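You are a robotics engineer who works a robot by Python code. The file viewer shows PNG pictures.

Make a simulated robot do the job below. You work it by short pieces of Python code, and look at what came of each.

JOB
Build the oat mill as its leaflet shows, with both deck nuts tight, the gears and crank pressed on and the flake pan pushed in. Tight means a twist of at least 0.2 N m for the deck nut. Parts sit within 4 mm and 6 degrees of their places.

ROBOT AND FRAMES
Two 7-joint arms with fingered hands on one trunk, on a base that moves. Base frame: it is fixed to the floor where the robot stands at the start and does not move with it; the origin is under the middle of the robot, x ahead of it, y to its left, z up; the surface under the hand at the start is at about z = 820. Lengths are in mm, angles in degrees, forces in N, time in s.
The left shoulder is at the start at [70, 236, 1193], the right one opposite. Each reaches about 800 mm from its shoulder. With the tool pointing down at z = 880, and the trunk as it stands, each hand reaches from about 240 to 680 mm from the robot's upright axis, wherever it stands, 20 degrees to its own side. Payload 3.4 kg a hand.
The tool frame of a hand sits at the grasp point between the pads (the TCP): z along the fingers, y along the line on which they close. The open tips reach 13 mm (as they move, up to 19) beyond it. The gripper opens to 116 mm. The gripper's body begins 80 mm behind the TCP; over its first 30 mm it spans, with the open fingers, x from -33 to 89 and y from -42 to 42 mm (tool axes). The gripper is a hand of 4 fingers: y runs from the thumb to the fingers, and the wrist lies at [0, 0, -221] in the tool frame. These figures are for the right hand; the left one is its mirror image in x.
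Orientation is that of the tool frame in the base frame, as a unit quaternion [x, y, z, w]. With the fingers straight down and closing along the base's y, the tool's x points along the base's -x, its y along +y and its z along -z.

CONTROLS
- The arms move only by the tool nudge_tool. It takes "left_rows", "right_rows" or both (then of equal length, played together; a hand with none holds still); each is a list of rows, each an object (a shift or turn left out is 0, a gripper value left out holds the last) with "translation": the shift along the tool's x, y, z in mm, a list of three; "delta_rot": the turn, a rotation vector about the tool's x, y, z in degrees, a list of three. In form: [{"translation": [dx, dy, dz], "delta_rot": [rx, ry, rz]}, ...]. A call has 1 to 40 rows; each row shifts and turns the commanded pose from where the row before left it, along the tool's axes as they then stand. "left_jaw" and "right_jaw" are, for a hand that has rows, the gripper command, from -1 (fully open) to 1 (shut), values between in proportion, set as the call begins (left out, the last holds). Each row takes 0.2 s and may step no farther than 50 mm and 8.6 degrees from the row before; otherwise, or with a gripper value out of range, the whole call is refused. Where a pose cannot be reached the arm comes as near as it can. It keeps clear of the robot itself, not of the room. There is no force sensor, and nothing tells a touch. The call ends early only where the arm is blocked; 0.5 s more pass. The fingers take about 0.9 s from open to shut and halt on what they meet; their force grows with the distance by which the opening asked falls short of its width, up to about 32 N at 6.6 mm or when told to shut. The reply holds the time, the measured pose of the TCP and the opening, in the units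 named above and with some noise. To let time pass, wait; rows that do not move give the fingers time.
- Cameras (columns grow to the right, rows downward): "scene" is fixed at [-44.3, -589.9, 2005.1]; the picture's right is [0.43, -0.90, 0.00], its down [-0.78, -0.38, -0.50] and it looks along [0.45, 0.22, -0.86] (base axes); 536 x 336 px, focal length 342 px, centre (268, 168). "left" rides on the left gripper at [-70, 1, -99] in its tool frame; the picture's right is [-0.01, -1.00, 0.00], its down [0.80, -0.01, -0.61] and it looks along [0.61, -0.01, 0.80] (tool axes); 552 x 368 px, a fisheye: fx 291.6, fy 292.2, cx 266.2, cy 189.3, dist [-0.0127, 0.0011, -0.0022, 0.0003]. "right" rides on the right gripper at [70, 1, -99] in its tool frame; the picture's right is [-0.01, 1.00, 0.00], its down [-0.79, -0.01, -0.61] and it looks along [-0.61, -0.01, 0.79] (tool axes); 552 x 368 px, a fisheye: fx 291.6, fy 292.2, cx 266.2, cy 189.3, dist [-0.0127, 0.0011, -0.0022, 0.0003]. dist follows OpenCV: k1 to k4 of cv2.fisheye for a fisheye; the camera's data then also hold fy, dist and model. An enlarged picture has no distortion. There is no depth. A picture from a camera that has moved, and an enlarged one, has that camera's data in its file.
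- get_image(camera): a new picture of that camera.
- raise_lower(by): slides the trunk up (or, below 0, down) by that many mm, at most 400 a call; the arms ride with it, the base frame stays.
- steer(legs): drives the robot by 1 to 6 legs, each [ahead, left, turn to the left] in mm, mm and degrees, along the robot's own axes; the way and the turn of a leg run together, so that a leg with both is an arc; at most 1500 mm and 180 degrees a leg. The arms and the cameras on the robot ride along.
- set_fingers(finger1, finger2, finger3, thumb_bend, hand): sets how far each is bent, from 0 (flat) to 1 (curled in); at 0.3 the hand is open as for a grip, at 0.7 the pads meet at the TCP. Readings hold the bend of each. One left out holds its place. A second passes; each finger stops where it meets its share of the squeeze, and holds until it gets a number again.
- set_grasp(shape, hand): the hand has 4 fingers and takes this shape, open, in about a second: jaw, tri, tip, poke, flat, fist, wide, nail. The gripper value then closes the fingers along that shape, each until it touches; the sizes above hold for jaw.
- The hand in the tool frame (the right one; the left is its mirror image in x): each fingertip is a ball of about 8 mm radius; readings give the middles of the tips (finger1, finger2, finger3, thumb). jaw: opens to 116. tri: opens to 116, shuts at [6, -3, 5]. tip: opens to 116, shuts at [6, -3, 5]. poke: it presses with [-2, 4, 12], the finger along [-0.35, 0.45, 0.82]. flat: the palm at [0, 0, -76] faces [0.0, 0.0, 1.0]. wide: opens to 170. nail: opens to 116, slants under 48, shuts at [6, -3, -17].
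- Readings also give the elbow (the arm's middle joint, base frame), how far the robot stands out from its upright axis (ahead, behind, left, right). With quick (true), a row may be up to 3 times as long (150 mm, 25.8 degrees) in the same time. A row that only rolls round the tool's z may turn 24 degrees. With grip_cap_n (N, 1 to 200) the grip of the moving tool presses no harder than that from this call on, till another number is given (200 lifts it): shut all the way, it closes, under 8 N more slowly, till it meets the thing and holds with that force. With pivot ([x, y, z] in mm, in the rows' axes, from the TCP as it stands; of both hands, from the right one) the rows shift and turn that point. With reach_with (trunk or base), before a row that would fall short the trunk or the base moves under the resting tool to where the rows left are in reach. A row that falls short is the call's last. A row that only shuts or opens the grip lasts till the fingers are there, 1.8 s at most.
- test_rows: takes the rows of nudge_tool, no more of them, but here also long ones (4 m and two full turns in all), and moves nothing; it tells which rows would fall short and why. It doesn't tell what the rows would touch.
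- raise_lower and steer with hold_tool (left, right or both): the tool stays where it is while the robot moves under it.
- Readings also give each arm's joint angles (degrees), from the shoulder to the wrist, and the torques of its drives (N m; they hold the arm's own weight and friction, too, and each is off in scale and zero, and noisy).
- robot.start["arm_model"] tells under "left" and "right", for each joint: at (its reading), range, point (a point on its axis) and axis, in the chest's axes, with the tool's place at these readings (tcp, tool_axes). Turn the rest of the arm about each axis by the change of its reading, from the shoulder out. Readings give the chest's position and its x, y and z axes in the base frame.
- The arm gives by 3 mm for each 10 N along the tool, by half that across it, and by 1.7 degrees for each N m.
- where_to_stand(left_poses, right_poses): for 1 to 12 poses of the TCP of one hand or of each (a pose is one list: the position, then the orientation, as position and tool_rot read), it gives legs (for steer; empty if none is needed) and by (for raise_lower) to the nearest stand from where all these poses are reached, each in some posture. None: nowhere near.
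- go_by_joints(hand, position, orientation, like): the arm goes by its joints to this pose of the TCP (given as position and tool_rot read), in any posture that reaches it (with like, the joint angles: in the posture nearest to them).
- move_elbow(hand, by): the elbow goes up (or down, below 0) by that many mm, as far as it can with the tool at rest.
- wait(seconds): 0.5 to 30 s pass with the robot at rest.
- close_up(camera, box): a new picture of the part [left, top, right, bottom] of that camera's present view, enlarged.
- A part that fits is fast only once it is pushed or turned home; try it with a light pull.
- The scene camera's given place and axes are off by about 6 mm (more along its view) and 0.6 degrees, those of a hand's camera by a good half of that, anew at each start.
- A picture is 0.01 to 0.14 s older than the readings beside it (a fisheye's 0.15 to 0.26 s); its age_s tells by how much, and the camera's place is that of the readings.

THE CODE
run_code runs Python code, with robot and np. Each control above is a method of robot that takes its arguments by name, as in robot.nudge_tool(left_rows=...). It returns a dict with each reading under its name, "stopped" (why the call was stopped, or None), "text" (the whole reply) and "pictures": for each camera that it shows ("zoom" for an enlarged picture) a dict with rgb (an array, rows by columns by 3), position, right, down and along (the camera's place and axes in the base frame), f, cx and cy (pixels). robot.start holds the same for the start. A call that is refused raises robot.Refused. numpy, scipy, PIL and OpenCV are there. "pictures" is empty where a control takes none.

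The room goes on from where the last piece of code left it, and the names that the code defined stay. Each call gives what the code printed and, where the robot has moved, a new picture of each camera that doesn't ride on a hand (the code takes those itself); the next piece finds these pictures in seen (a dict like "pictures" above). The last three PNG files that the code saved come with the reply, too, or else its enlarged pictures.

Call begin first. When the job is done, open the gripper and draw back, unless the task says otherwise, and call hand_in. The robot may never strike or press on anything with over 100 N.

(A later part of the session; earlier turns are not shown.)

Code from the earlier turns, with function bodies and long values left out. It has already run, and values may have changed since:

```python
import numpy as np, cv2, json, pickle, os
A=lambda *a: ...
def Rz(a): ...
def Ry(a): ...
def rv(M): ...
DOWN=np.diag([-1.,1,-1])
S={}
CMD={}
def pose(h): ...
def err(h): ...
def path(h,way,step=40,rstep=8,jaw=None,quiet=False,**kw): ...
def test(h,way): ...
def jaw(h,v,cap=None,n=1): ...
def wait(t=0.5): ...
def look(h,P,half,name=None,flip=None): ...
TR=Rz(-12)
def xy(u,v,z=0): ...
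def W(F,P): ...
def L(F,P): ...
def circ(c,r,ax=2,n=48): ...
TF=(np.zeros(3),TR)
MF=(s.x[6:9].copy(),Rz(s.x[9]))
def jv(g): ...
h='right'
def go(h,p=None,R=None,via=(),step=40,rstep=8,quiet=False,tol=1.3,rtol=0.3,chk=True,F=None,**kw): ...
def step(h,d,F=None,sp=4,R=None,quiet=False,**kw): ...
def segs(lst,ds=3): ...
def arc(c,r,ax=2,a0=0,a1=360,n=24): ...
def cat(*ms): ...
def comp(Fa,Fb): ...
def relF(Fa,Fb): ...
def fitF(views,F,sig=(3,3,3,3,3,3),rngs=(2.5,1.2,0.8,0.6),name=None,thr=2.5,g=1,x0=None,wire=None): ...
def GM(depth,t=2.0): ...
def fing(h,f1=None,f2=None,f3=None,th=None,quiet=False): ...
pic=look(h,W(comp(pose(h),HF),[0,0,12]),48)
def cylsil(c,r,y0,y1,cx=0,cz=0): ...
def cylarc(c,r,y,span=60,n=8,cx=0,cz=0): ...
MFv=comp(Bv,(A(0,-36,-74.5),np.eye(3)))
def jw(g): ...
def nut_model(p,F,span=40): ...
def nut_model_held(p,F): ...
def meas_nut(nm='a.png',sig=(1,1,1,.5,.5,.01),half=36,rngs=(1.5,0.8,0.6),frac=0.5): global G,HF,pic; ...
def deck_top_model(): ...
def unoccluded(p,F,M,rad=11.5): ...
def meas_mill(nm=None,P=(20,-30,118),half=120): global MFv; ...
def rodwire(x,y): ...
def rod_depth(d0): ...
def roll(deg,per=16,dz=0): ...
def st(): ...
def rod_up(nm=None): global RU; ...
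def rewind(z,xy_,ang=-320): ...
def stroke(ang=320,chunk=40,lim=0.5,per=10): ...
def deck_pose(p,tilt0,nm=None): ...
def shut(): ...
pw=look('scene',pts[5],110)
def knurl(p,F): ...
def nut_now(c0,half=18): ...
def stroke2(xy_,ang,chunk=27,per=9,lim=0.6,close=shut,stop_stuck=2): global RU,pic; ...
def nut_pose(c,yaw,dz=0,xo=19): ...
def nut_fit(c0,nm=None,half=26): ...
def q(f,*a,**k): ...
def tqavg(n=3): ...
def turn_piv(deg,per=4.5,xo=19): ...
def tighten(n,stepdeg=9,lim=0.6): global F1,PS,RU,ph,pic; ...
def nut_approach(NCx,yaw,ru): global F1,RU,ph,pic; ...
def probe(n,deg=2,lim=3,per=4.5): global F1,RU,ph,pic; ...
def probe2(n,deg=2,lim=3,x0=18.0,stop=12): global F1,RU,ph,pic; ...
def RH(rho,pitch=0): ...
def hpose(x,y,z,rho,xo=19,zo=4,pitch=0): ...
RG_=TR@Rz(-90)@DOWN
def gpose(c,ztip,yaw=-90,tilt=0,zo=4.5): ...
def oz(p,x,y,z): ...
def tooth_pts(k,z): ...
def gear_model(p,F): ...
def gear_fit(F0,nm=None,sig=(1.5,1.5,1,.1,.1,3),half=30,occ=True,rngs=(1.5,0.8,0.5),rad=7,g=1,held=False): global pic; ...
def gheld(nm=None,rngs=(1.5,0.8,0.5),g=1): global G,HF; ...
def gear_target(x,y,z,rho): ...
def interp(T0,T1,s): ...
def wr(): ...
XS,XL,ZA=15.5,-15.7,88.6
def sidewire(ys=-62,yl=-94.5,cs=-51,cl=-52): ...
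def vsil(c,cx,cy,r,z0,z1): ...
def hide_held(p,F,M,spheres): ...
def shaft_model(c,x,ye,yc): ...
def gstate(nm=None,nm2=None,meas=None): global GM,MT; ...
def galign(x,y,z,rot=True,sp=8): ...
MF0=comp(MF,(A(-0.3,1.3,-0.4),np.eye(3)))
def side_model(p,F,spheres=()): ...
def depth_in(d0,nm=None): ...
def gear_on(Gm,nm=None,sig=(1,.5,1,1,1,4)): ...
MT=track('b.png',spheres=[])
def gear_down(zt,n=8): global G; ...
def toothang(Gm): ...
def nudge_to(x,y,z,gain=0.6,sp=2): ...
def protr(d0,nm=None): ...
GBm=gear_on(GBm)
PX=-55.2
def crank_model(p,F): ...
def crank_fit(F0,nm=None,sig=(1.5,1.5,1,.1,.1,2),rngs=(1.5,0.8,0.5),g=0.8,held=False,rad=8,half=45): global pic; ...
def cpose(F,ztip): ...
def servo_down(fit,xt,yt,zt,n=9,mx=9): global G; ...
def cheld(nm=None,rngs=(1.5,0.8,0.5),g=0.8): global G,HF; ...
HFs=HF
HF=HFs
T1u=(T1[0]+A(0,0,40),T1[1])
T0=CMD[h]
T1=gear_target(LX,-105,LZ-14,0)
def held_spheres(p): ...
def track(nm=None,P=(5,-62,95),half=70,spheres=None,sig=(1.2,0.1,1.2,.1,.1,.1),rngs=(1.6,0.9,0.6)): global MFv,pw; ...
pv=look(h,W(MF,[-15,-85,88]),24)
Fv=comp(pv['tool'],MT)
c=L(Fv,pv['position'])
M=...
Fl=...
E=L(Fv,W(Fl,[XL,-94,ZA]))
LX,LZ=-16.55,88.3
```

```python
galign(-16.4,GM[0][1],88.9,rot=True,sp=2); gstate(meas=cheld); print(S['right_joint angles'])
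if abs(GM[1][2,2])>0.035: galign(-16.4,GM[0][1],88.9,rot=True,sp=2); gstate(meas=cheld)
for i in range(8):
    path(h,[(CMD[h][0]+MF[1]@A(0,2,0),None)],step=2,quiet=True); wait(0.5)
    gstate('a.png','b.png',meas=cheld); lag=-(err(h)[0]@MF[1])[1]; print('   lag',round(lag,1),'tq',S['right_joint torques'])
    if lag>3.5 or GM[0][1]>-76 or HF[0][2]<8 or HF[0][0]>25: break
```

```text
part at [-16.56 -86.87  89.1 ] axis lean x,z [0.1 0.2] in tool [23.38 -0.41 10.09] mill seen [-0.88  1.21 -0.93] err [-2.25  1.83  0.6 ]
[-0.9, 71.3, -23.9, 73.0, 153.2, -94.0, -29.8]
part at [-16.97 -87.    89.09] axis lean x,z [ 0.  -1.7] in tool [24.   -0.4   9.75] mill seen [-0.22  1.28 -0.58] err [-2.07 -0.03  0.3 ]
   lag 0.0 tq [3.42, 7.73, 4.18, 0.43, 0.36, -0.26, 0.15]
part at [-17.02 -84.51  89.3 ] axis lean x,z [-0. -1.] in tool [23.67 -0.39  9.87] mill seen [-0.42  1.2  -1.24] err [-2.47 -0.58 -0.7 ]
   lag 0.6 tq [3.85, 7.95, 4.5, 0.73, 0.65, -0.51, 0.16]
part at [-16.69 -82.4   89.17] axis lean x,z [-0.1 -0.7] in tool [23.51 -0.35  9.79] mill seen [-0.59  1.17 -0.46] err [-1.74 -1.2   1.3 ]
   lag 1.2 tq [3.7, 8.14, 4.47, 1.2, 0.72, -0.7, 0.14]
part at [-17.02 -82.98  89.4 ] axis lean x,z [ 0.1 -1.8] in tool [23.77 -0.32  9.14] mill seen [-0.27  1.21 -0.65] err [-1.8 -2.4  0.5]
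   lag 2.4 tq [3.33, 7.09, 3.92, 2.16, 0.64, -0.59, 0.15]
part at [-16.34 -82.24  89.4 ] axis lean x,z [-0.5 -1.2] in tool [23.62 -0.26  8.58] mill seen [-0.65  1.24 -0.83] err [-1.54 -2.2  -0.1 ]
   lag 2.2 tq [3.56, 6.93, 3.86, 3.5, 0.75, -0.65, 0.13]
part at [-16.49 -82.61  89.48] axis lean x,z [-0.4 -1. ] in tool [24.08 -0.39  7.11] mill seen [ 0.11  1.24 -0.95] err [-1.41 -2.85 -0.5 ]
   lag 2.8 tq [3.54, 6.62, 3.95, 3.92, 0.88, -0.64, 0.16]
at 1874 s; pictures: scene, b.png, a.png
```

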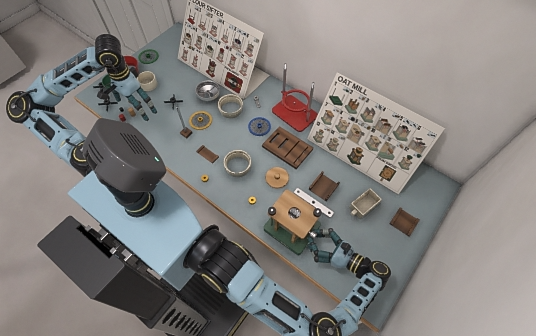

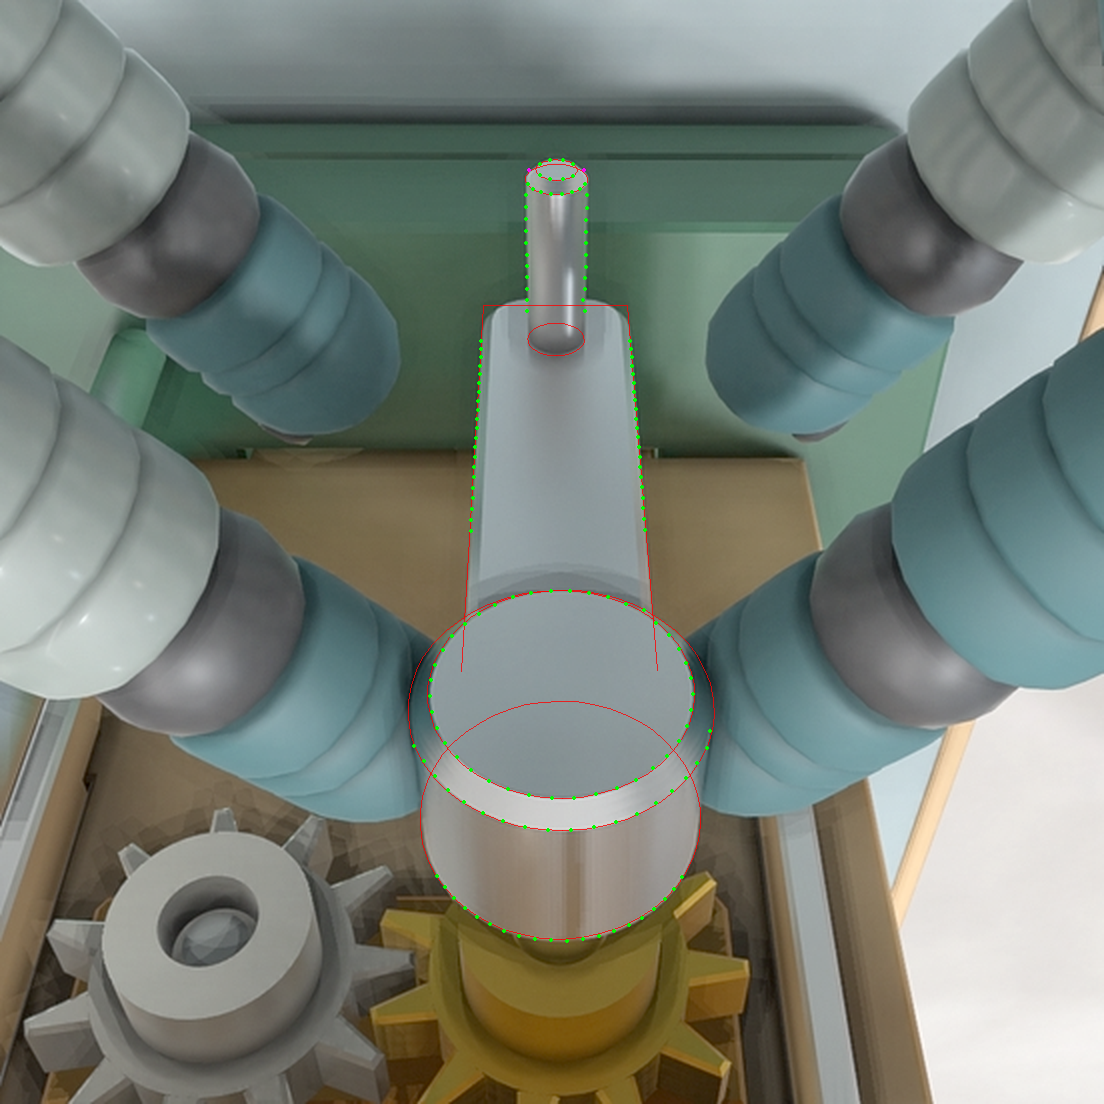

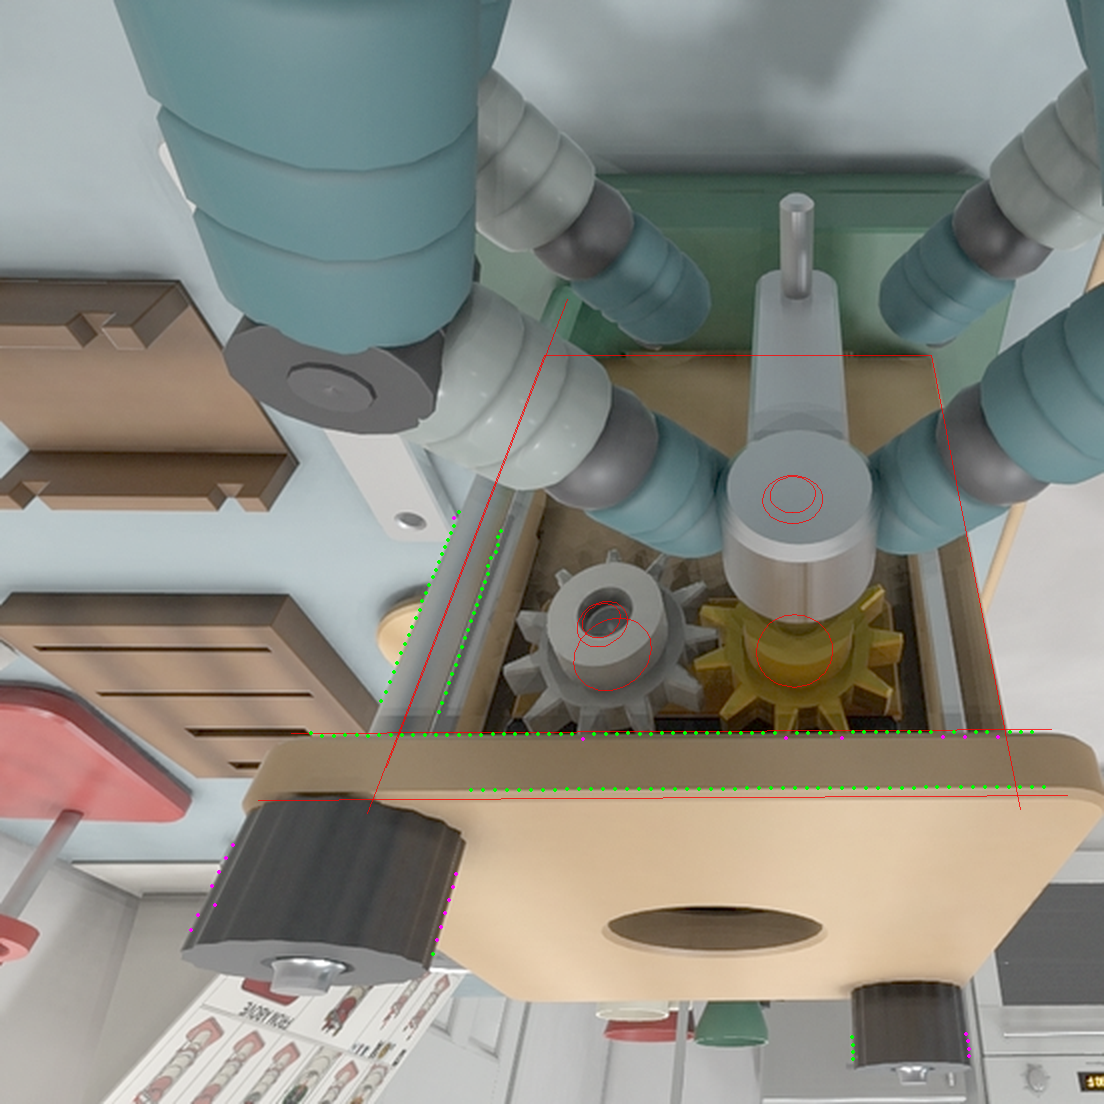

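```python
GCm=GM
fing(h,f1=0.6,th=0.6); 
step(h,A(0,-26,0),MF,6)
jaw(h,1.0,cap=200); wait(0.5); fing(h,f2=0.58,f3=0.58)
def crank_on(Gm,nm=None,nm2=None):
    global MT
    MT=q(track,nm2,spheres=[(W(MF,W(Gm,[0,0,8])),15)]); Fv=comp(pose(h),MT)
    F=crank_fit(comp(Fv,Gm),nm,sig=(1,1,1,1,2,4),rngs=(2,1,0.5)); Gn=relF(MT,relF(pic['tool'],F)); t=-Gn[1][:,0]
    print('crank at',Gn[0].round(2),'lean',np.degrees(np.arcsin(Gn[1][[0,2],2])).round(1),'arm from plumb',round(np.degrees(np.arctan2(t[0],-t[2])),1),'pin end',W(Gn,[PX,0,26]).round(1)); return Gn
GCm=crank_on(GCm,'a.png')
T=S['right_fingertips']; tipc=(np.array(T[0])+np.array(T[3]))/2; print('tips mid in mill',L(comp(pose(h),MT),W(pose(h),tipc)),rv(RH(0).T@pose(h)[1]))
```

```text
right bend [0.6, 0.6, 0.6, 0.6] tips [[18.4, 22.9, 4.7], [-18.2, 23.2, 3.4], [-19.0, -22.2, 3.4], [18.0, -22.7, 6.2]] gap 30.8
right at [ -17.06 -113.74   67.21] err [-1.84  1.42  1.2 ] rot [-0.   -0.09 -0.03] gap 30.8
right gap 0.0 tips [[18.6, 6.0, 3.9], [-19.3, 5.3, 3.7], [-19.4, -3.8, 4.2], [18.3, -3.7, 2.6]]
right bend [0.71, 0.58, 0.58, 0.7] tips [[18.6, 6.0, 3.9], [-19.0, 26.6, 5.5], [-18.6, -25.0, 5.0], [18.2, -2.8, 3.9]] gap 0.0
fit [-0.15  0.33  0.   -0.04 -0.39 -0.1 ] sd [0.21 0.08 0.3  0.24 0.24 0.07] inl 114 / 119
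crank at [-16.68 -82.67  89.44] lean [-0.5 -1.4] arm from plumb 0.6 pin end [ -16.3 -107.3   33.6]
tips mid in mill [ -15.15 -107.72   84.68] [  0.21 -10.72  -0.05]
at 1880 s; pictures: scene, a.png
```

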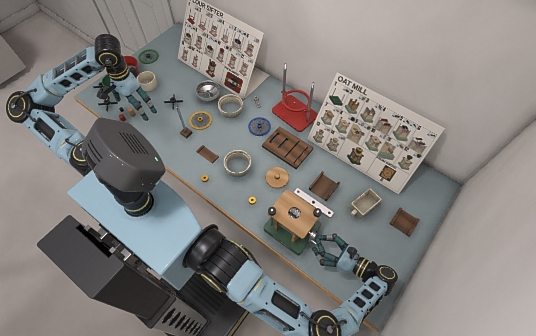

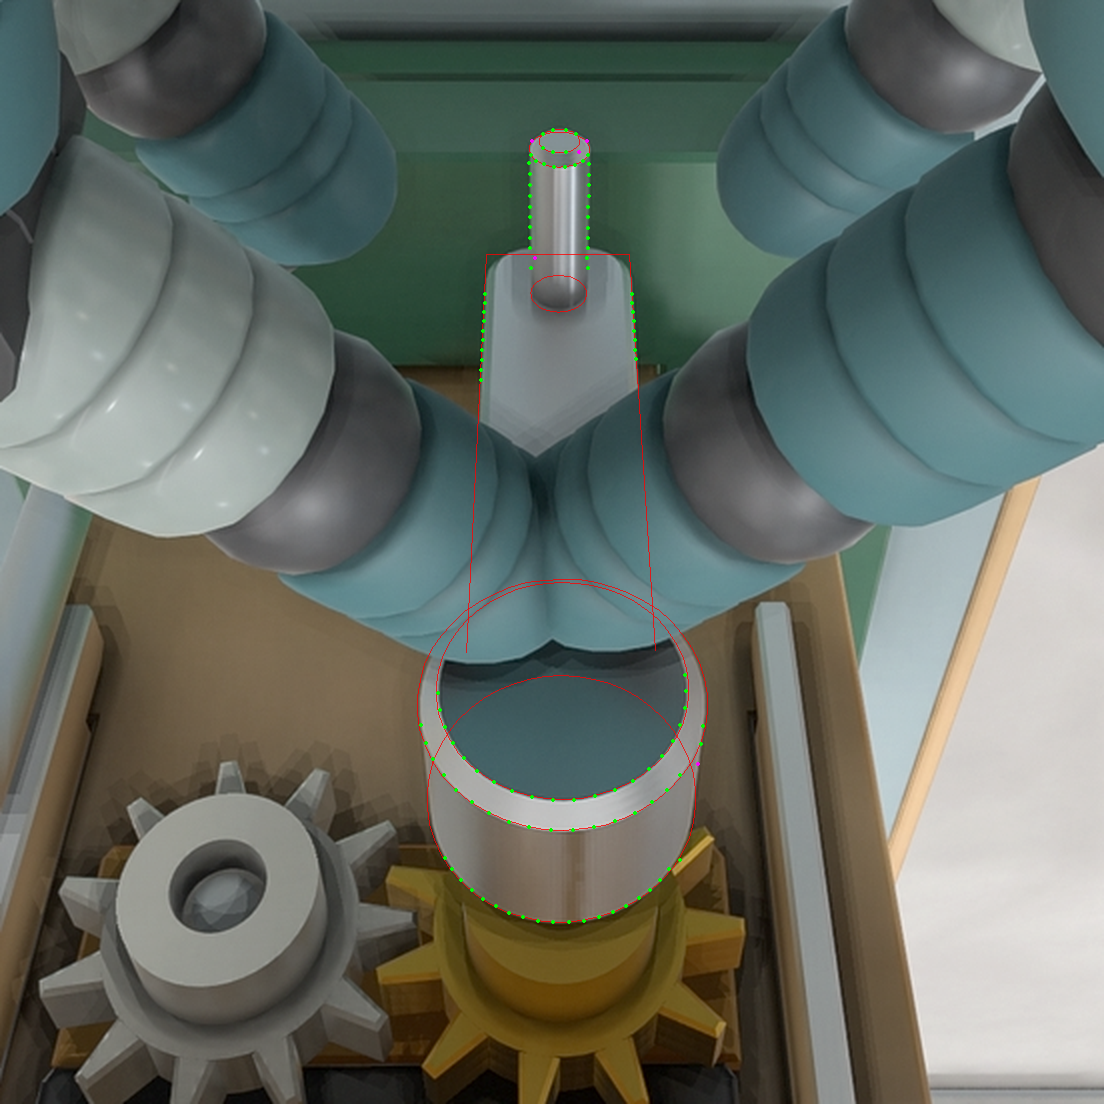

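```python
step(h,A(-1.4,-2,3.8),MF,3,quiet=True)
for i in range(9):
    path(h,[(CMD[h][0]+MF[1]@A(0,2,0),None)],step=2,quiet=True); wait(0.5)
    GCm=crank_on(GCm,'a.png','b.png'); lag=-(err(h)[0]@MF[1])[1]; print('   lag',round(lag,1),'tq',S['right_joint torques'],'tips',L(comp(pose(h),MT),W(pose(h),tipc)),S['right_fingertips'][0])
    if lag>6.3 or GCm[0][1]>-76: break
```

```text
fit [ 0.97 -0.26  0.78 -0.11  0.14  0.11] sd [0.23 0.08 0.31 0.23 0.24 0.08] inl 113 / 116
crank at [-17.13 -83.42  89.77] lean [-0.6 -1.4] arm from plumb 0.7 pin end [ -16.7 -108.1   33.9]
   lag -0.4 tq [3.55, 8.34, 4.65, 0.73, 0.75, -0.43, 0.18] tips [ -16.43 -108.86   89.04] [18.6, 6.0, 3.9]
fit [ 0.76 -0.01 -0.18  0.26 -0.01 -0.15] sd [0.23 0.08 0.31 0.23 0.24 0.09] inl 112 / 115
crank at [-16.91 -83.51  89.81] lean [-0.5 -1.4] arm from plumb 0.6 pin end [ -16.6 -108.1   34. ]
   lag 0.5 tq [3.53, 7.94, 4.16, 1.27, 0.68, -0.34, 0.16] tips [ -15.71 -107.47   88.48] [18.6, 6.0, 3.9]
fit [ 0.79 -0.1  -0.37  0.21  0.02  0.05] sd [0.23 0.08 0.31 0.23 0.24 0.09] inl 114 / 117
crank at [-16.6  -83.39  89.87] lean [-0.3 -1.4] arm from plumb 0.6 pin end [ -16.2 -108.    34. ]
   lag 2.3 tq [3.56, 7.51, 4.36, 2.81, 0.87, -0.74, 0.15] tips [ -15.4  -107.22   88.6 ] [18.6, 6.0, 3.9]
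fit [ 0.78 -1.   -0.45 -0.05 -0.27  0.16] sd [0.23 0.08 0.31 0.23 0.24 0.09] inl 113 / 116
crank at [-16.46 -83.22  89.85] lean [-0.2 -1.5] arm from plumb 0.7 pin end [ -15.9 -107.7   34. ]
   lag 3.9 tq [3.8, 6.74, 3.99, 3.57, 0.9, -0.84, 0.13] tips [ -15.05 -106.83   88.5 ] [18.8, 5.0, 4.1]
fit [ 0.74 -0.92 -0.49 -0.16  0.04  0.07] sd [0.23 0.08 0.31 0.23 0.24 0.09] inl 111 / 115
crank at [-16.41 -83.05  89.88] lean [-0.2 -1.5] arm from plumb 0.7 pin end [ -15.9 -107.6   34. ]
   lag 5.5 tq [3.6, 5.7, 3.41, 5.37, 0.93, -0.88, 0.14] tips [ -14.88 -106.5    88.5 ] [18.8, 5.0, 4.1]
fit [ 0.13  0.01 -1.07  0.17 -0.07  0.04] sd [0.23 0.08 0.31 0.23 0.24 0.09] inl 113 / 116
crank at [-16.2  -82.43  89.68] lean [-0.3 -1.6] arm from plumb 0.7 pin end [ -15.7 -106.9   33.8]
   lag 6.9 tq [3.85, 4.84, 2.81, 6.59, 0.91, -0.85, 0.12] tips [ -14.64 -105.71   88.19] [18.8, 5.0, 4.1]
at 1888 s; pictures: scene, b.png, a.png
```

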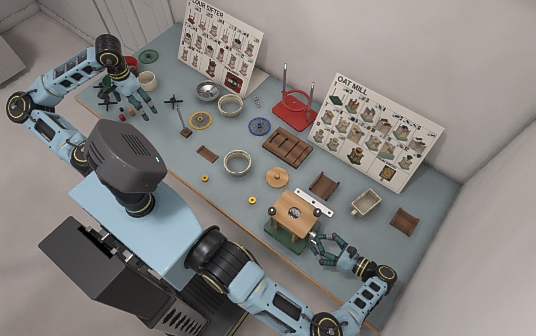

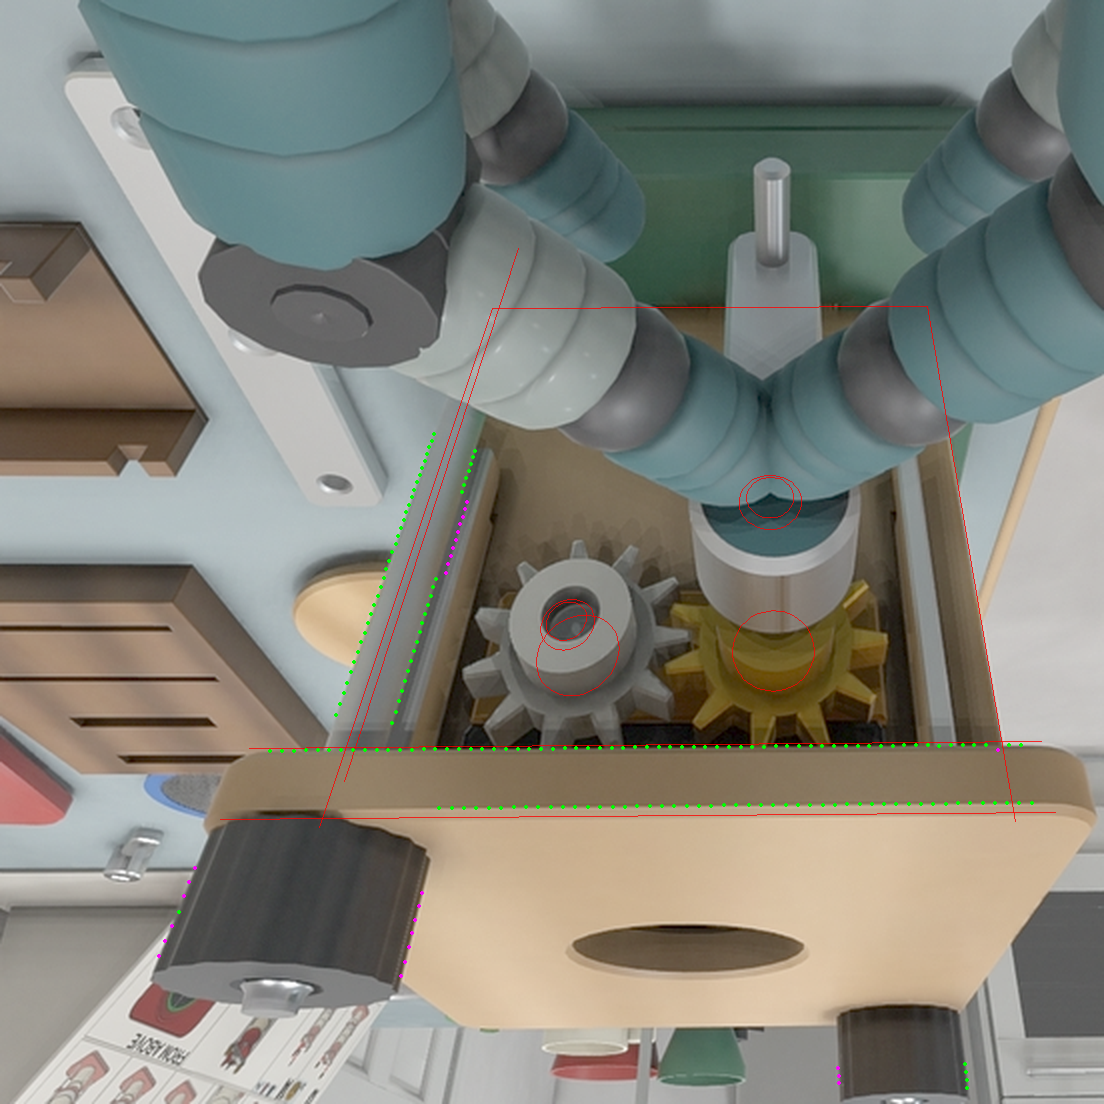

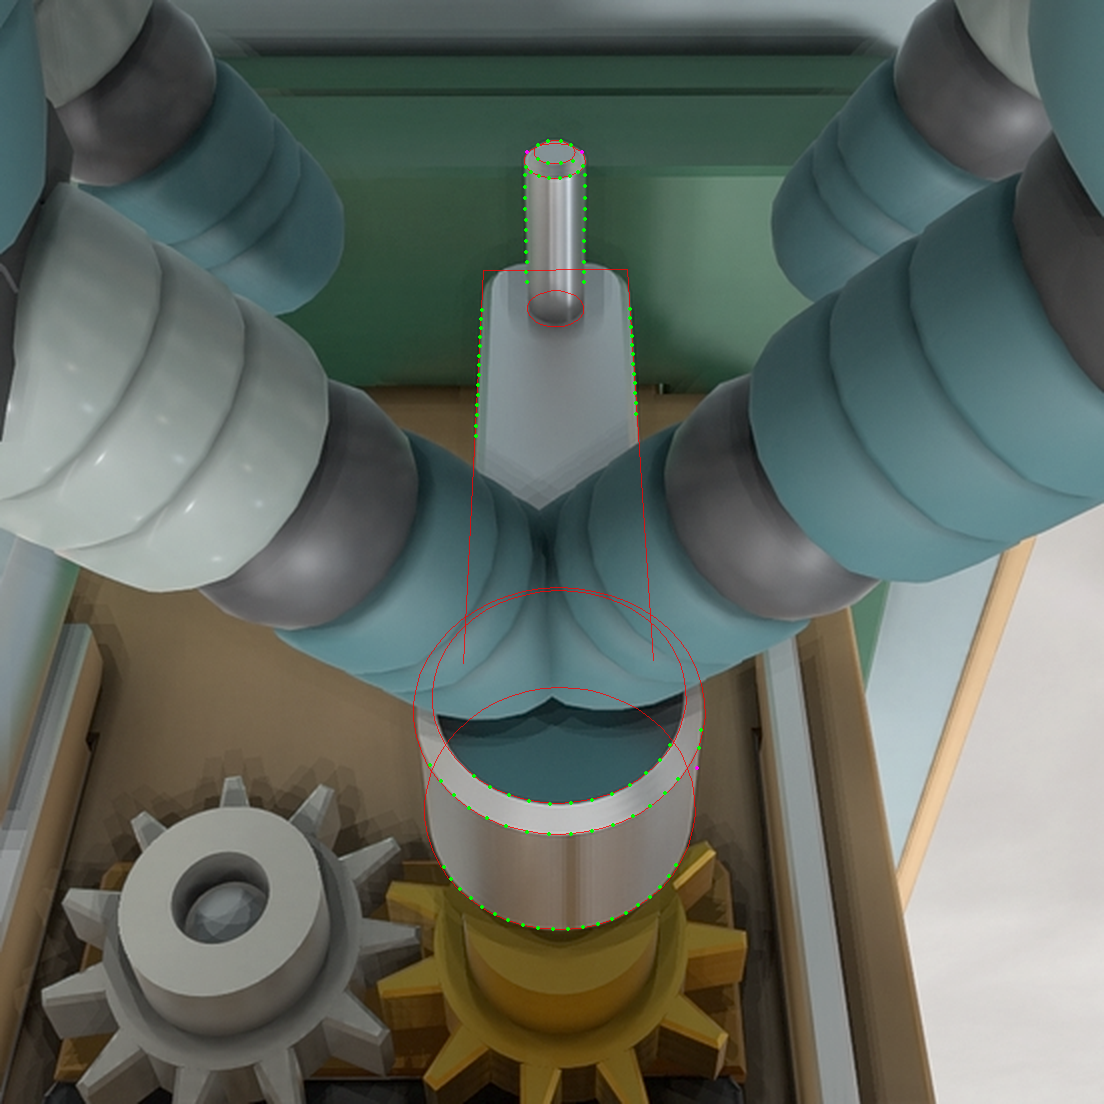

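```python
step(h,A(0,-10,0),MF,4,quiet=True)
jaw(h,jv(34),cap=10); GCm=crank_on(GCm)
def tipmid(): T=S['right_fingertips']; return L(comp(pose(h),MT),W(pose(h),(np.array(T[0])+np.array(T[3]))/2))
tg=W(GCm,[-0.3,0,8.5]); d=tg-tipmid(); print(d)
step(h,d*A(0.8,1,0.8),MF,4,quiet=True); GCm=crank_on(GCm); print(tipmid(),tg)
jaw(h,1.0,cap=10); wait(1); GCm=crank_on(GCm,'a.png'); print(S['right_fingertips'])
HF=relF(pic['tool'],comp(comp(pic['tool'],MT),GCm)); PS=[]
for i in range(6):
    path(h,[(CMD[h][0]+MF[1]@A(0,-1.7,0),None)],step=2,quiet=True); wait(0.5)
    gstate('b.png',meas=cheld); PS.append(pw); lag=-(err(h)[0]@MF[1])[1]; print('   lag',round(lag,1),'tq',S['right_joint torques'])
    if lag<-3 or GM[0][1]<-89.5: break
GBm=gear_on(GBm,'c.png')
```

```text
right gap 32.5 tips [[18.6, 24.3, 3.8], [-19.6, 25.3, 5.7], [-18.8, -25.3, 4.7], [19.2, -25.3, 4.9]]
fit [ 0.36 -0.15 -0.59 -0.08  0.21 -0.  ] sd [0.2  0.06 0.26 0.21 0.21 0.07] inl 156 / 162
crank at [-16.26 -82.48  89.51] lean [-0.3 -1.3] arm from plumb 0.7 pin end [ -15.7 -107.3   33.8]
[ 0.67 17.27 -0.7 ]
fit [ 1.03 -0.27  0.18  0.26 -0.02 -0.26] sd [0.22 0.06 0.24 0.21 0.2  0.07] inl 156 / 162
crank at [-16.17 -82.58  89.61] lean [-0.1 -1.2] arm from plumb 0.6 pin end [ -15.6 -107.5   33.9]
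[-17.06 -90.59  88.66] [-16.3  -90.97  89.02]
right gap 10.5 tips [[18.9, 19.0, 5.2], [-18.2, 7.8, 5.7], [-18.9, -6.4, 4.7], [19.4, -18.3, 5.2]]
fit [ 1.35 -0.03  0.53 -0.   -0.05  0.94] sd [0.22 0.08 0.25 0.29 0.2  0.11] inl 106 / 108
crank at [-16.29 -83.07  90.05] lean [-0.2 -1.2] arm from plumb 1.6 pin end [ -14.8 -107.9   34.3]
[[19.1, 17.4, 5.4], [-18.6, 6.0, 3.6], [-19.5, -5.2, 3.7], [18.1, -14.5, 3.2]]
part at [-16.36 -84.9   90.41] axis lean x,z [-0.2 -1.1] in tool [21.83  0.6  11.1 ] mill seen [ 0.08  1.26 -1.31] err [-1.15  0.61  0.67]
   lag -0.6 tq [4.14, 8.54, 5.11, 1.18, 1.08, -0.77, 0.14]
part at [-16.26 -86.91  90.64] axis lean x,z [-0. -1.] in tool [21.8   0.61 11.23] mill seen [ 1.    1.2  -1.14] err [-0.08  0.59  0.87]
   lag -0.6 tq [3.97, 8.94, 5.11, 0.54, 1.02, -0.83, 0.12]
part at [-16.17 -87.52  90.69] axis lean x,z [-0.1 -1.1] in tool [21.88  0.59 11.4 ] mill seen [-0.15  1.26 -1.16] err [-1.19  0.74  0.77]
   lag -0.7 tq [4.2, 8.78, 5.24, 0.13, 0.95, -0.76, 0.12]
part at [-16.29 -87.37  90.52] axis lean x,z [-0.2 -1.2] in tool [21.82  0.65 11.74] mill seen [-0.14  1.26 -1.27] err [-1.13  2.66  0.37]
   lag -2.7 tq [3.95, 9.79, 5.23, -0.4, 0.98, -0.89, 0.14]
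part at [-16.46 -87.63  90.61] axis lean x,z [-0.2 -1. ] in tool [21.82  0.65 12.11] mill seen [-0.09  1.27 -1.01] err [-1.15  3.94  0.47]
   lag -3.9 tq [3.91, 9.65, 5.32, -0.92, 0.98, -0.89, 0.14]
fit [-0.44  0.92  2.43 -0.31  0.84  1.74] sd [0.09 0.21 0.37 0.34 0.36 0.25] inl 100 / 158
gear at [-16.33 -53.83  88.63] lean [-0.1 -0.6] tooth angle from +x toward +z 17.3
at 1901 s; pictures: scene, a.png, b.png, c.png
```

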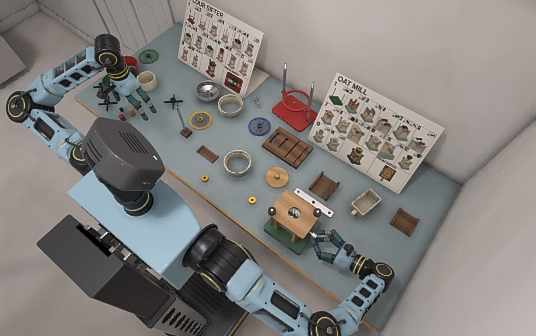

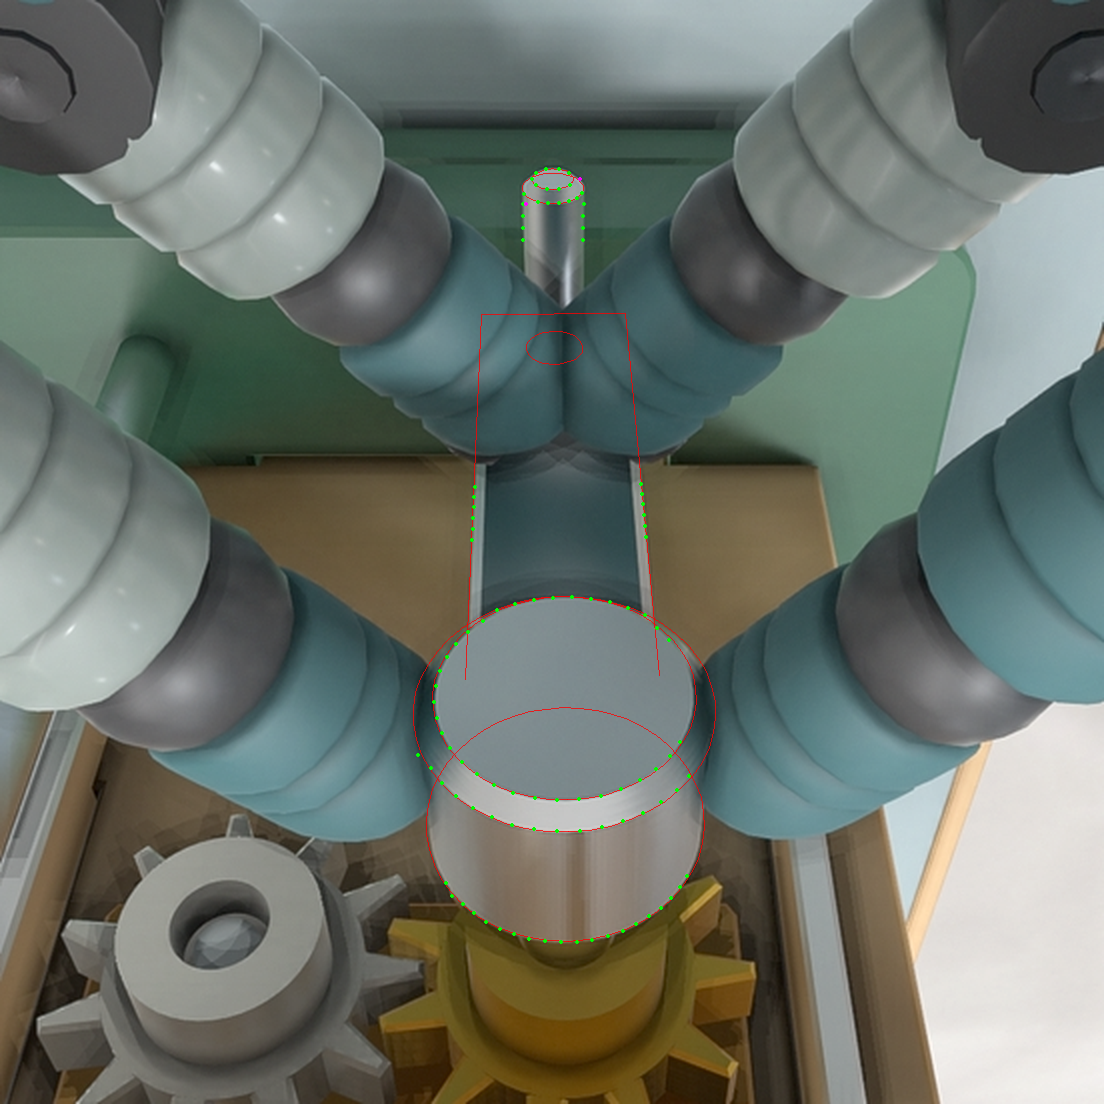

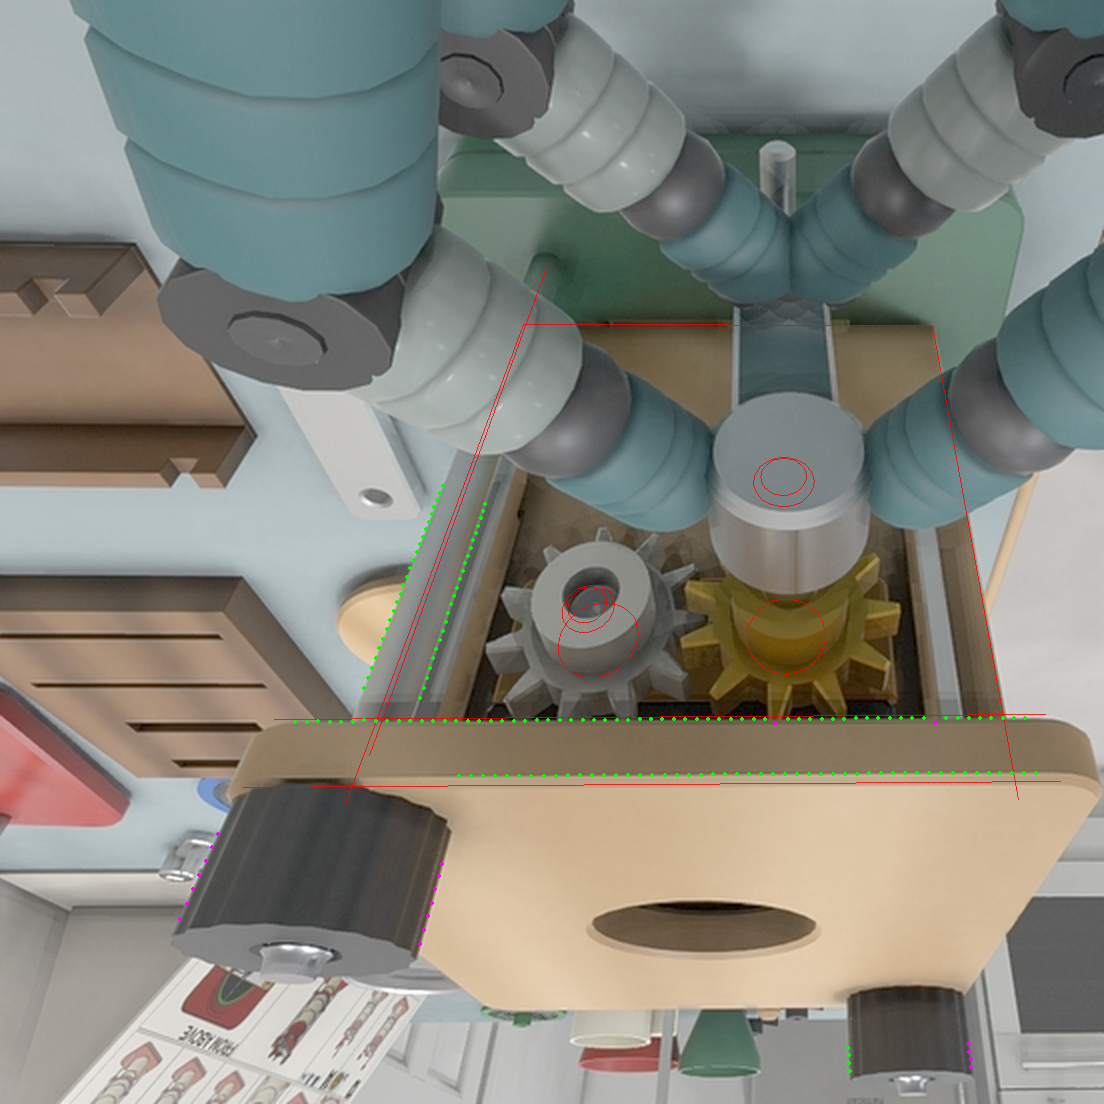

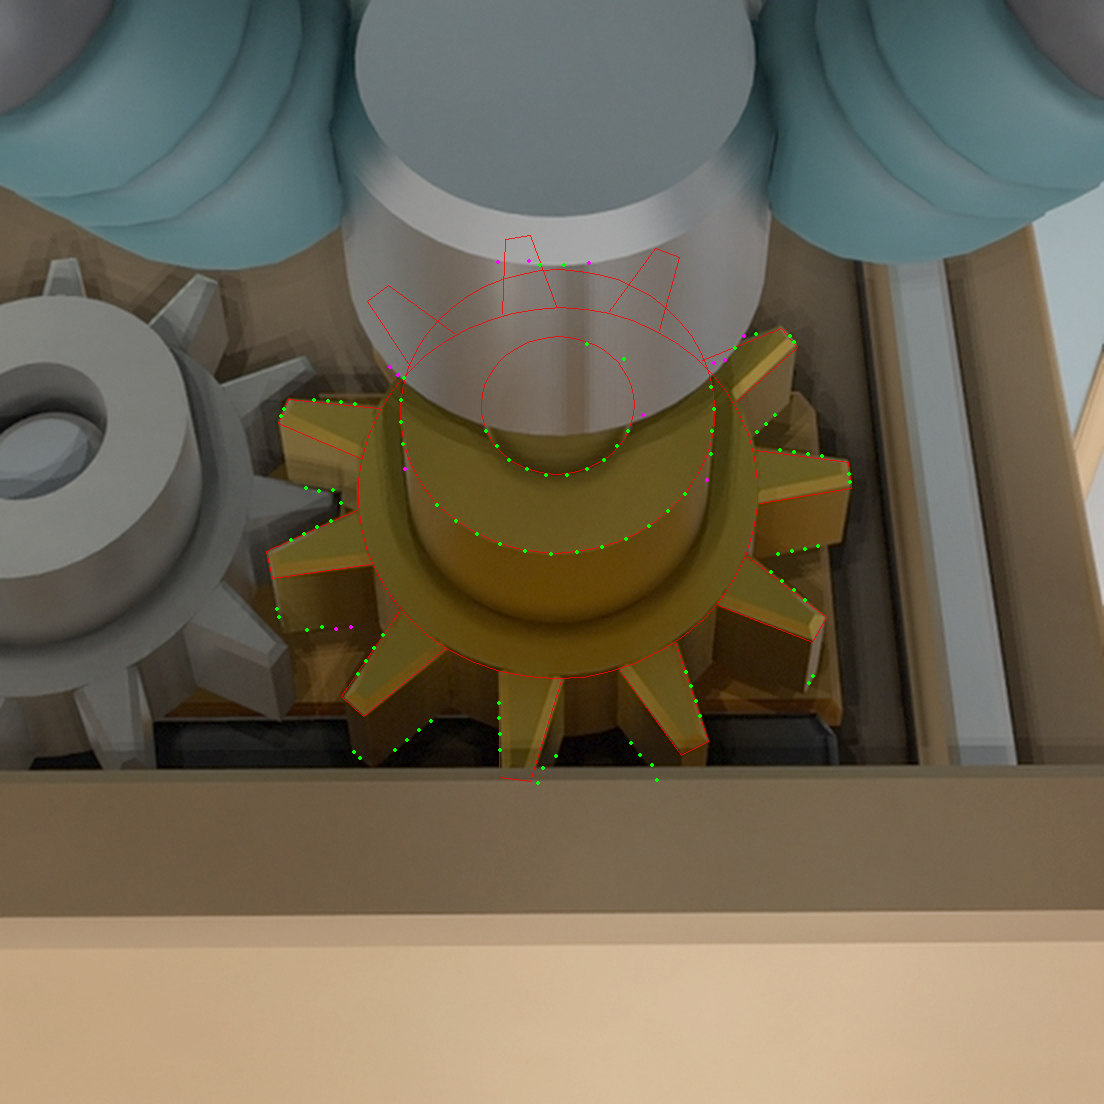

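```python
path(h,[(CMD[h][0]+MF[1]@A(0,6.3,0),None)],step=2,quiet=True); wait(0.5); gstate(meas=cheld); GCm=GM
jaw(h,jv(36),cap=200); wait(0.5)
step(h,A(0,-28,0),MF,6)
GCm=crank_on(GCm,'a.png')
step(h,A(0,-4,50),MF,12)
T0=CMD[h]; TD=(xy(475,-560,990),RG_)
for s in (0.5,1.0): go(h,*interp(T0,TD,s),rstep=6,quiet=True); wr()
jaw(h,-1)
go(h,xy(600,-560,1040),TR@Ry(-20)@DOWN,via=[(xy(540,-570,1030),TR@Rz(-45)@DOWN)])
pl=look(h,xy(860,-560,930),95,'b.png')
pl=look(h,xy(840,-480,865),85,'c.png')
```

```text
part at [-16.93 -85.29  90.35] axis lean x,z [-0.4 -1.1] in tool [21.7   0.61 11.08] mill seen [ 0.46  1.27 -0.01] err [-1.28  0.78  1.07]
right gap 36.6 tips [[19.0, 25.6, 4.2], [-19.1, 25.9, 3.9], [-19.1, -26.3, 3.8], [19.0, -26.6, 4.5]]
right at [ -18.56 -127.83   71.11] err [-2.46  0.26  1.87] rot [-0.07 -0.04  0.01] gap 36.6
fit [-0.47 -1.01 -0.36  0.19 -0.12 -1.71] sd [0.2  0.06 0.28 0.21 0.22 0.07] inl 153 / 162
crank at [-16.53 -84.75  89.52] lean [-0.3 -1.3] arm from plumb 0.6 pin end [ -16.1 -109.5   33.8]
right at [ -17.19 -131.02  119.21] err [-1.09  1.07 -0.03] rot [-0.   -0.09 -0.03] gap 36.6
wrist [ 464.39 -685.49 1149.99] elbow [ 156.74 -660.44 1147.6 ] chest 1203.1
wrist [ 475.92 -558.97 1210.4 ] elbow [ 186.82 -664.89 1184.2 ] chest 1203.0
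right gap 114.6 tips [[19.3, 66.4, 5.0], [-19.6, 65.8, 5.0], [-18.9, -66.0, 5.1], [19.5, -65.9, 4.4]]
right at [ 597.8  -562.91 1039.2 ] err [-2.2  -2.91 -0.8 ] rot [-0.07  0.08 -0.14] gap 114.6 q [-41 100  45 107  89 -73 -65] elb [ 233. -654. 1239.]
at 1923 s; pictures: scene, a.png, b.png, c.png
```

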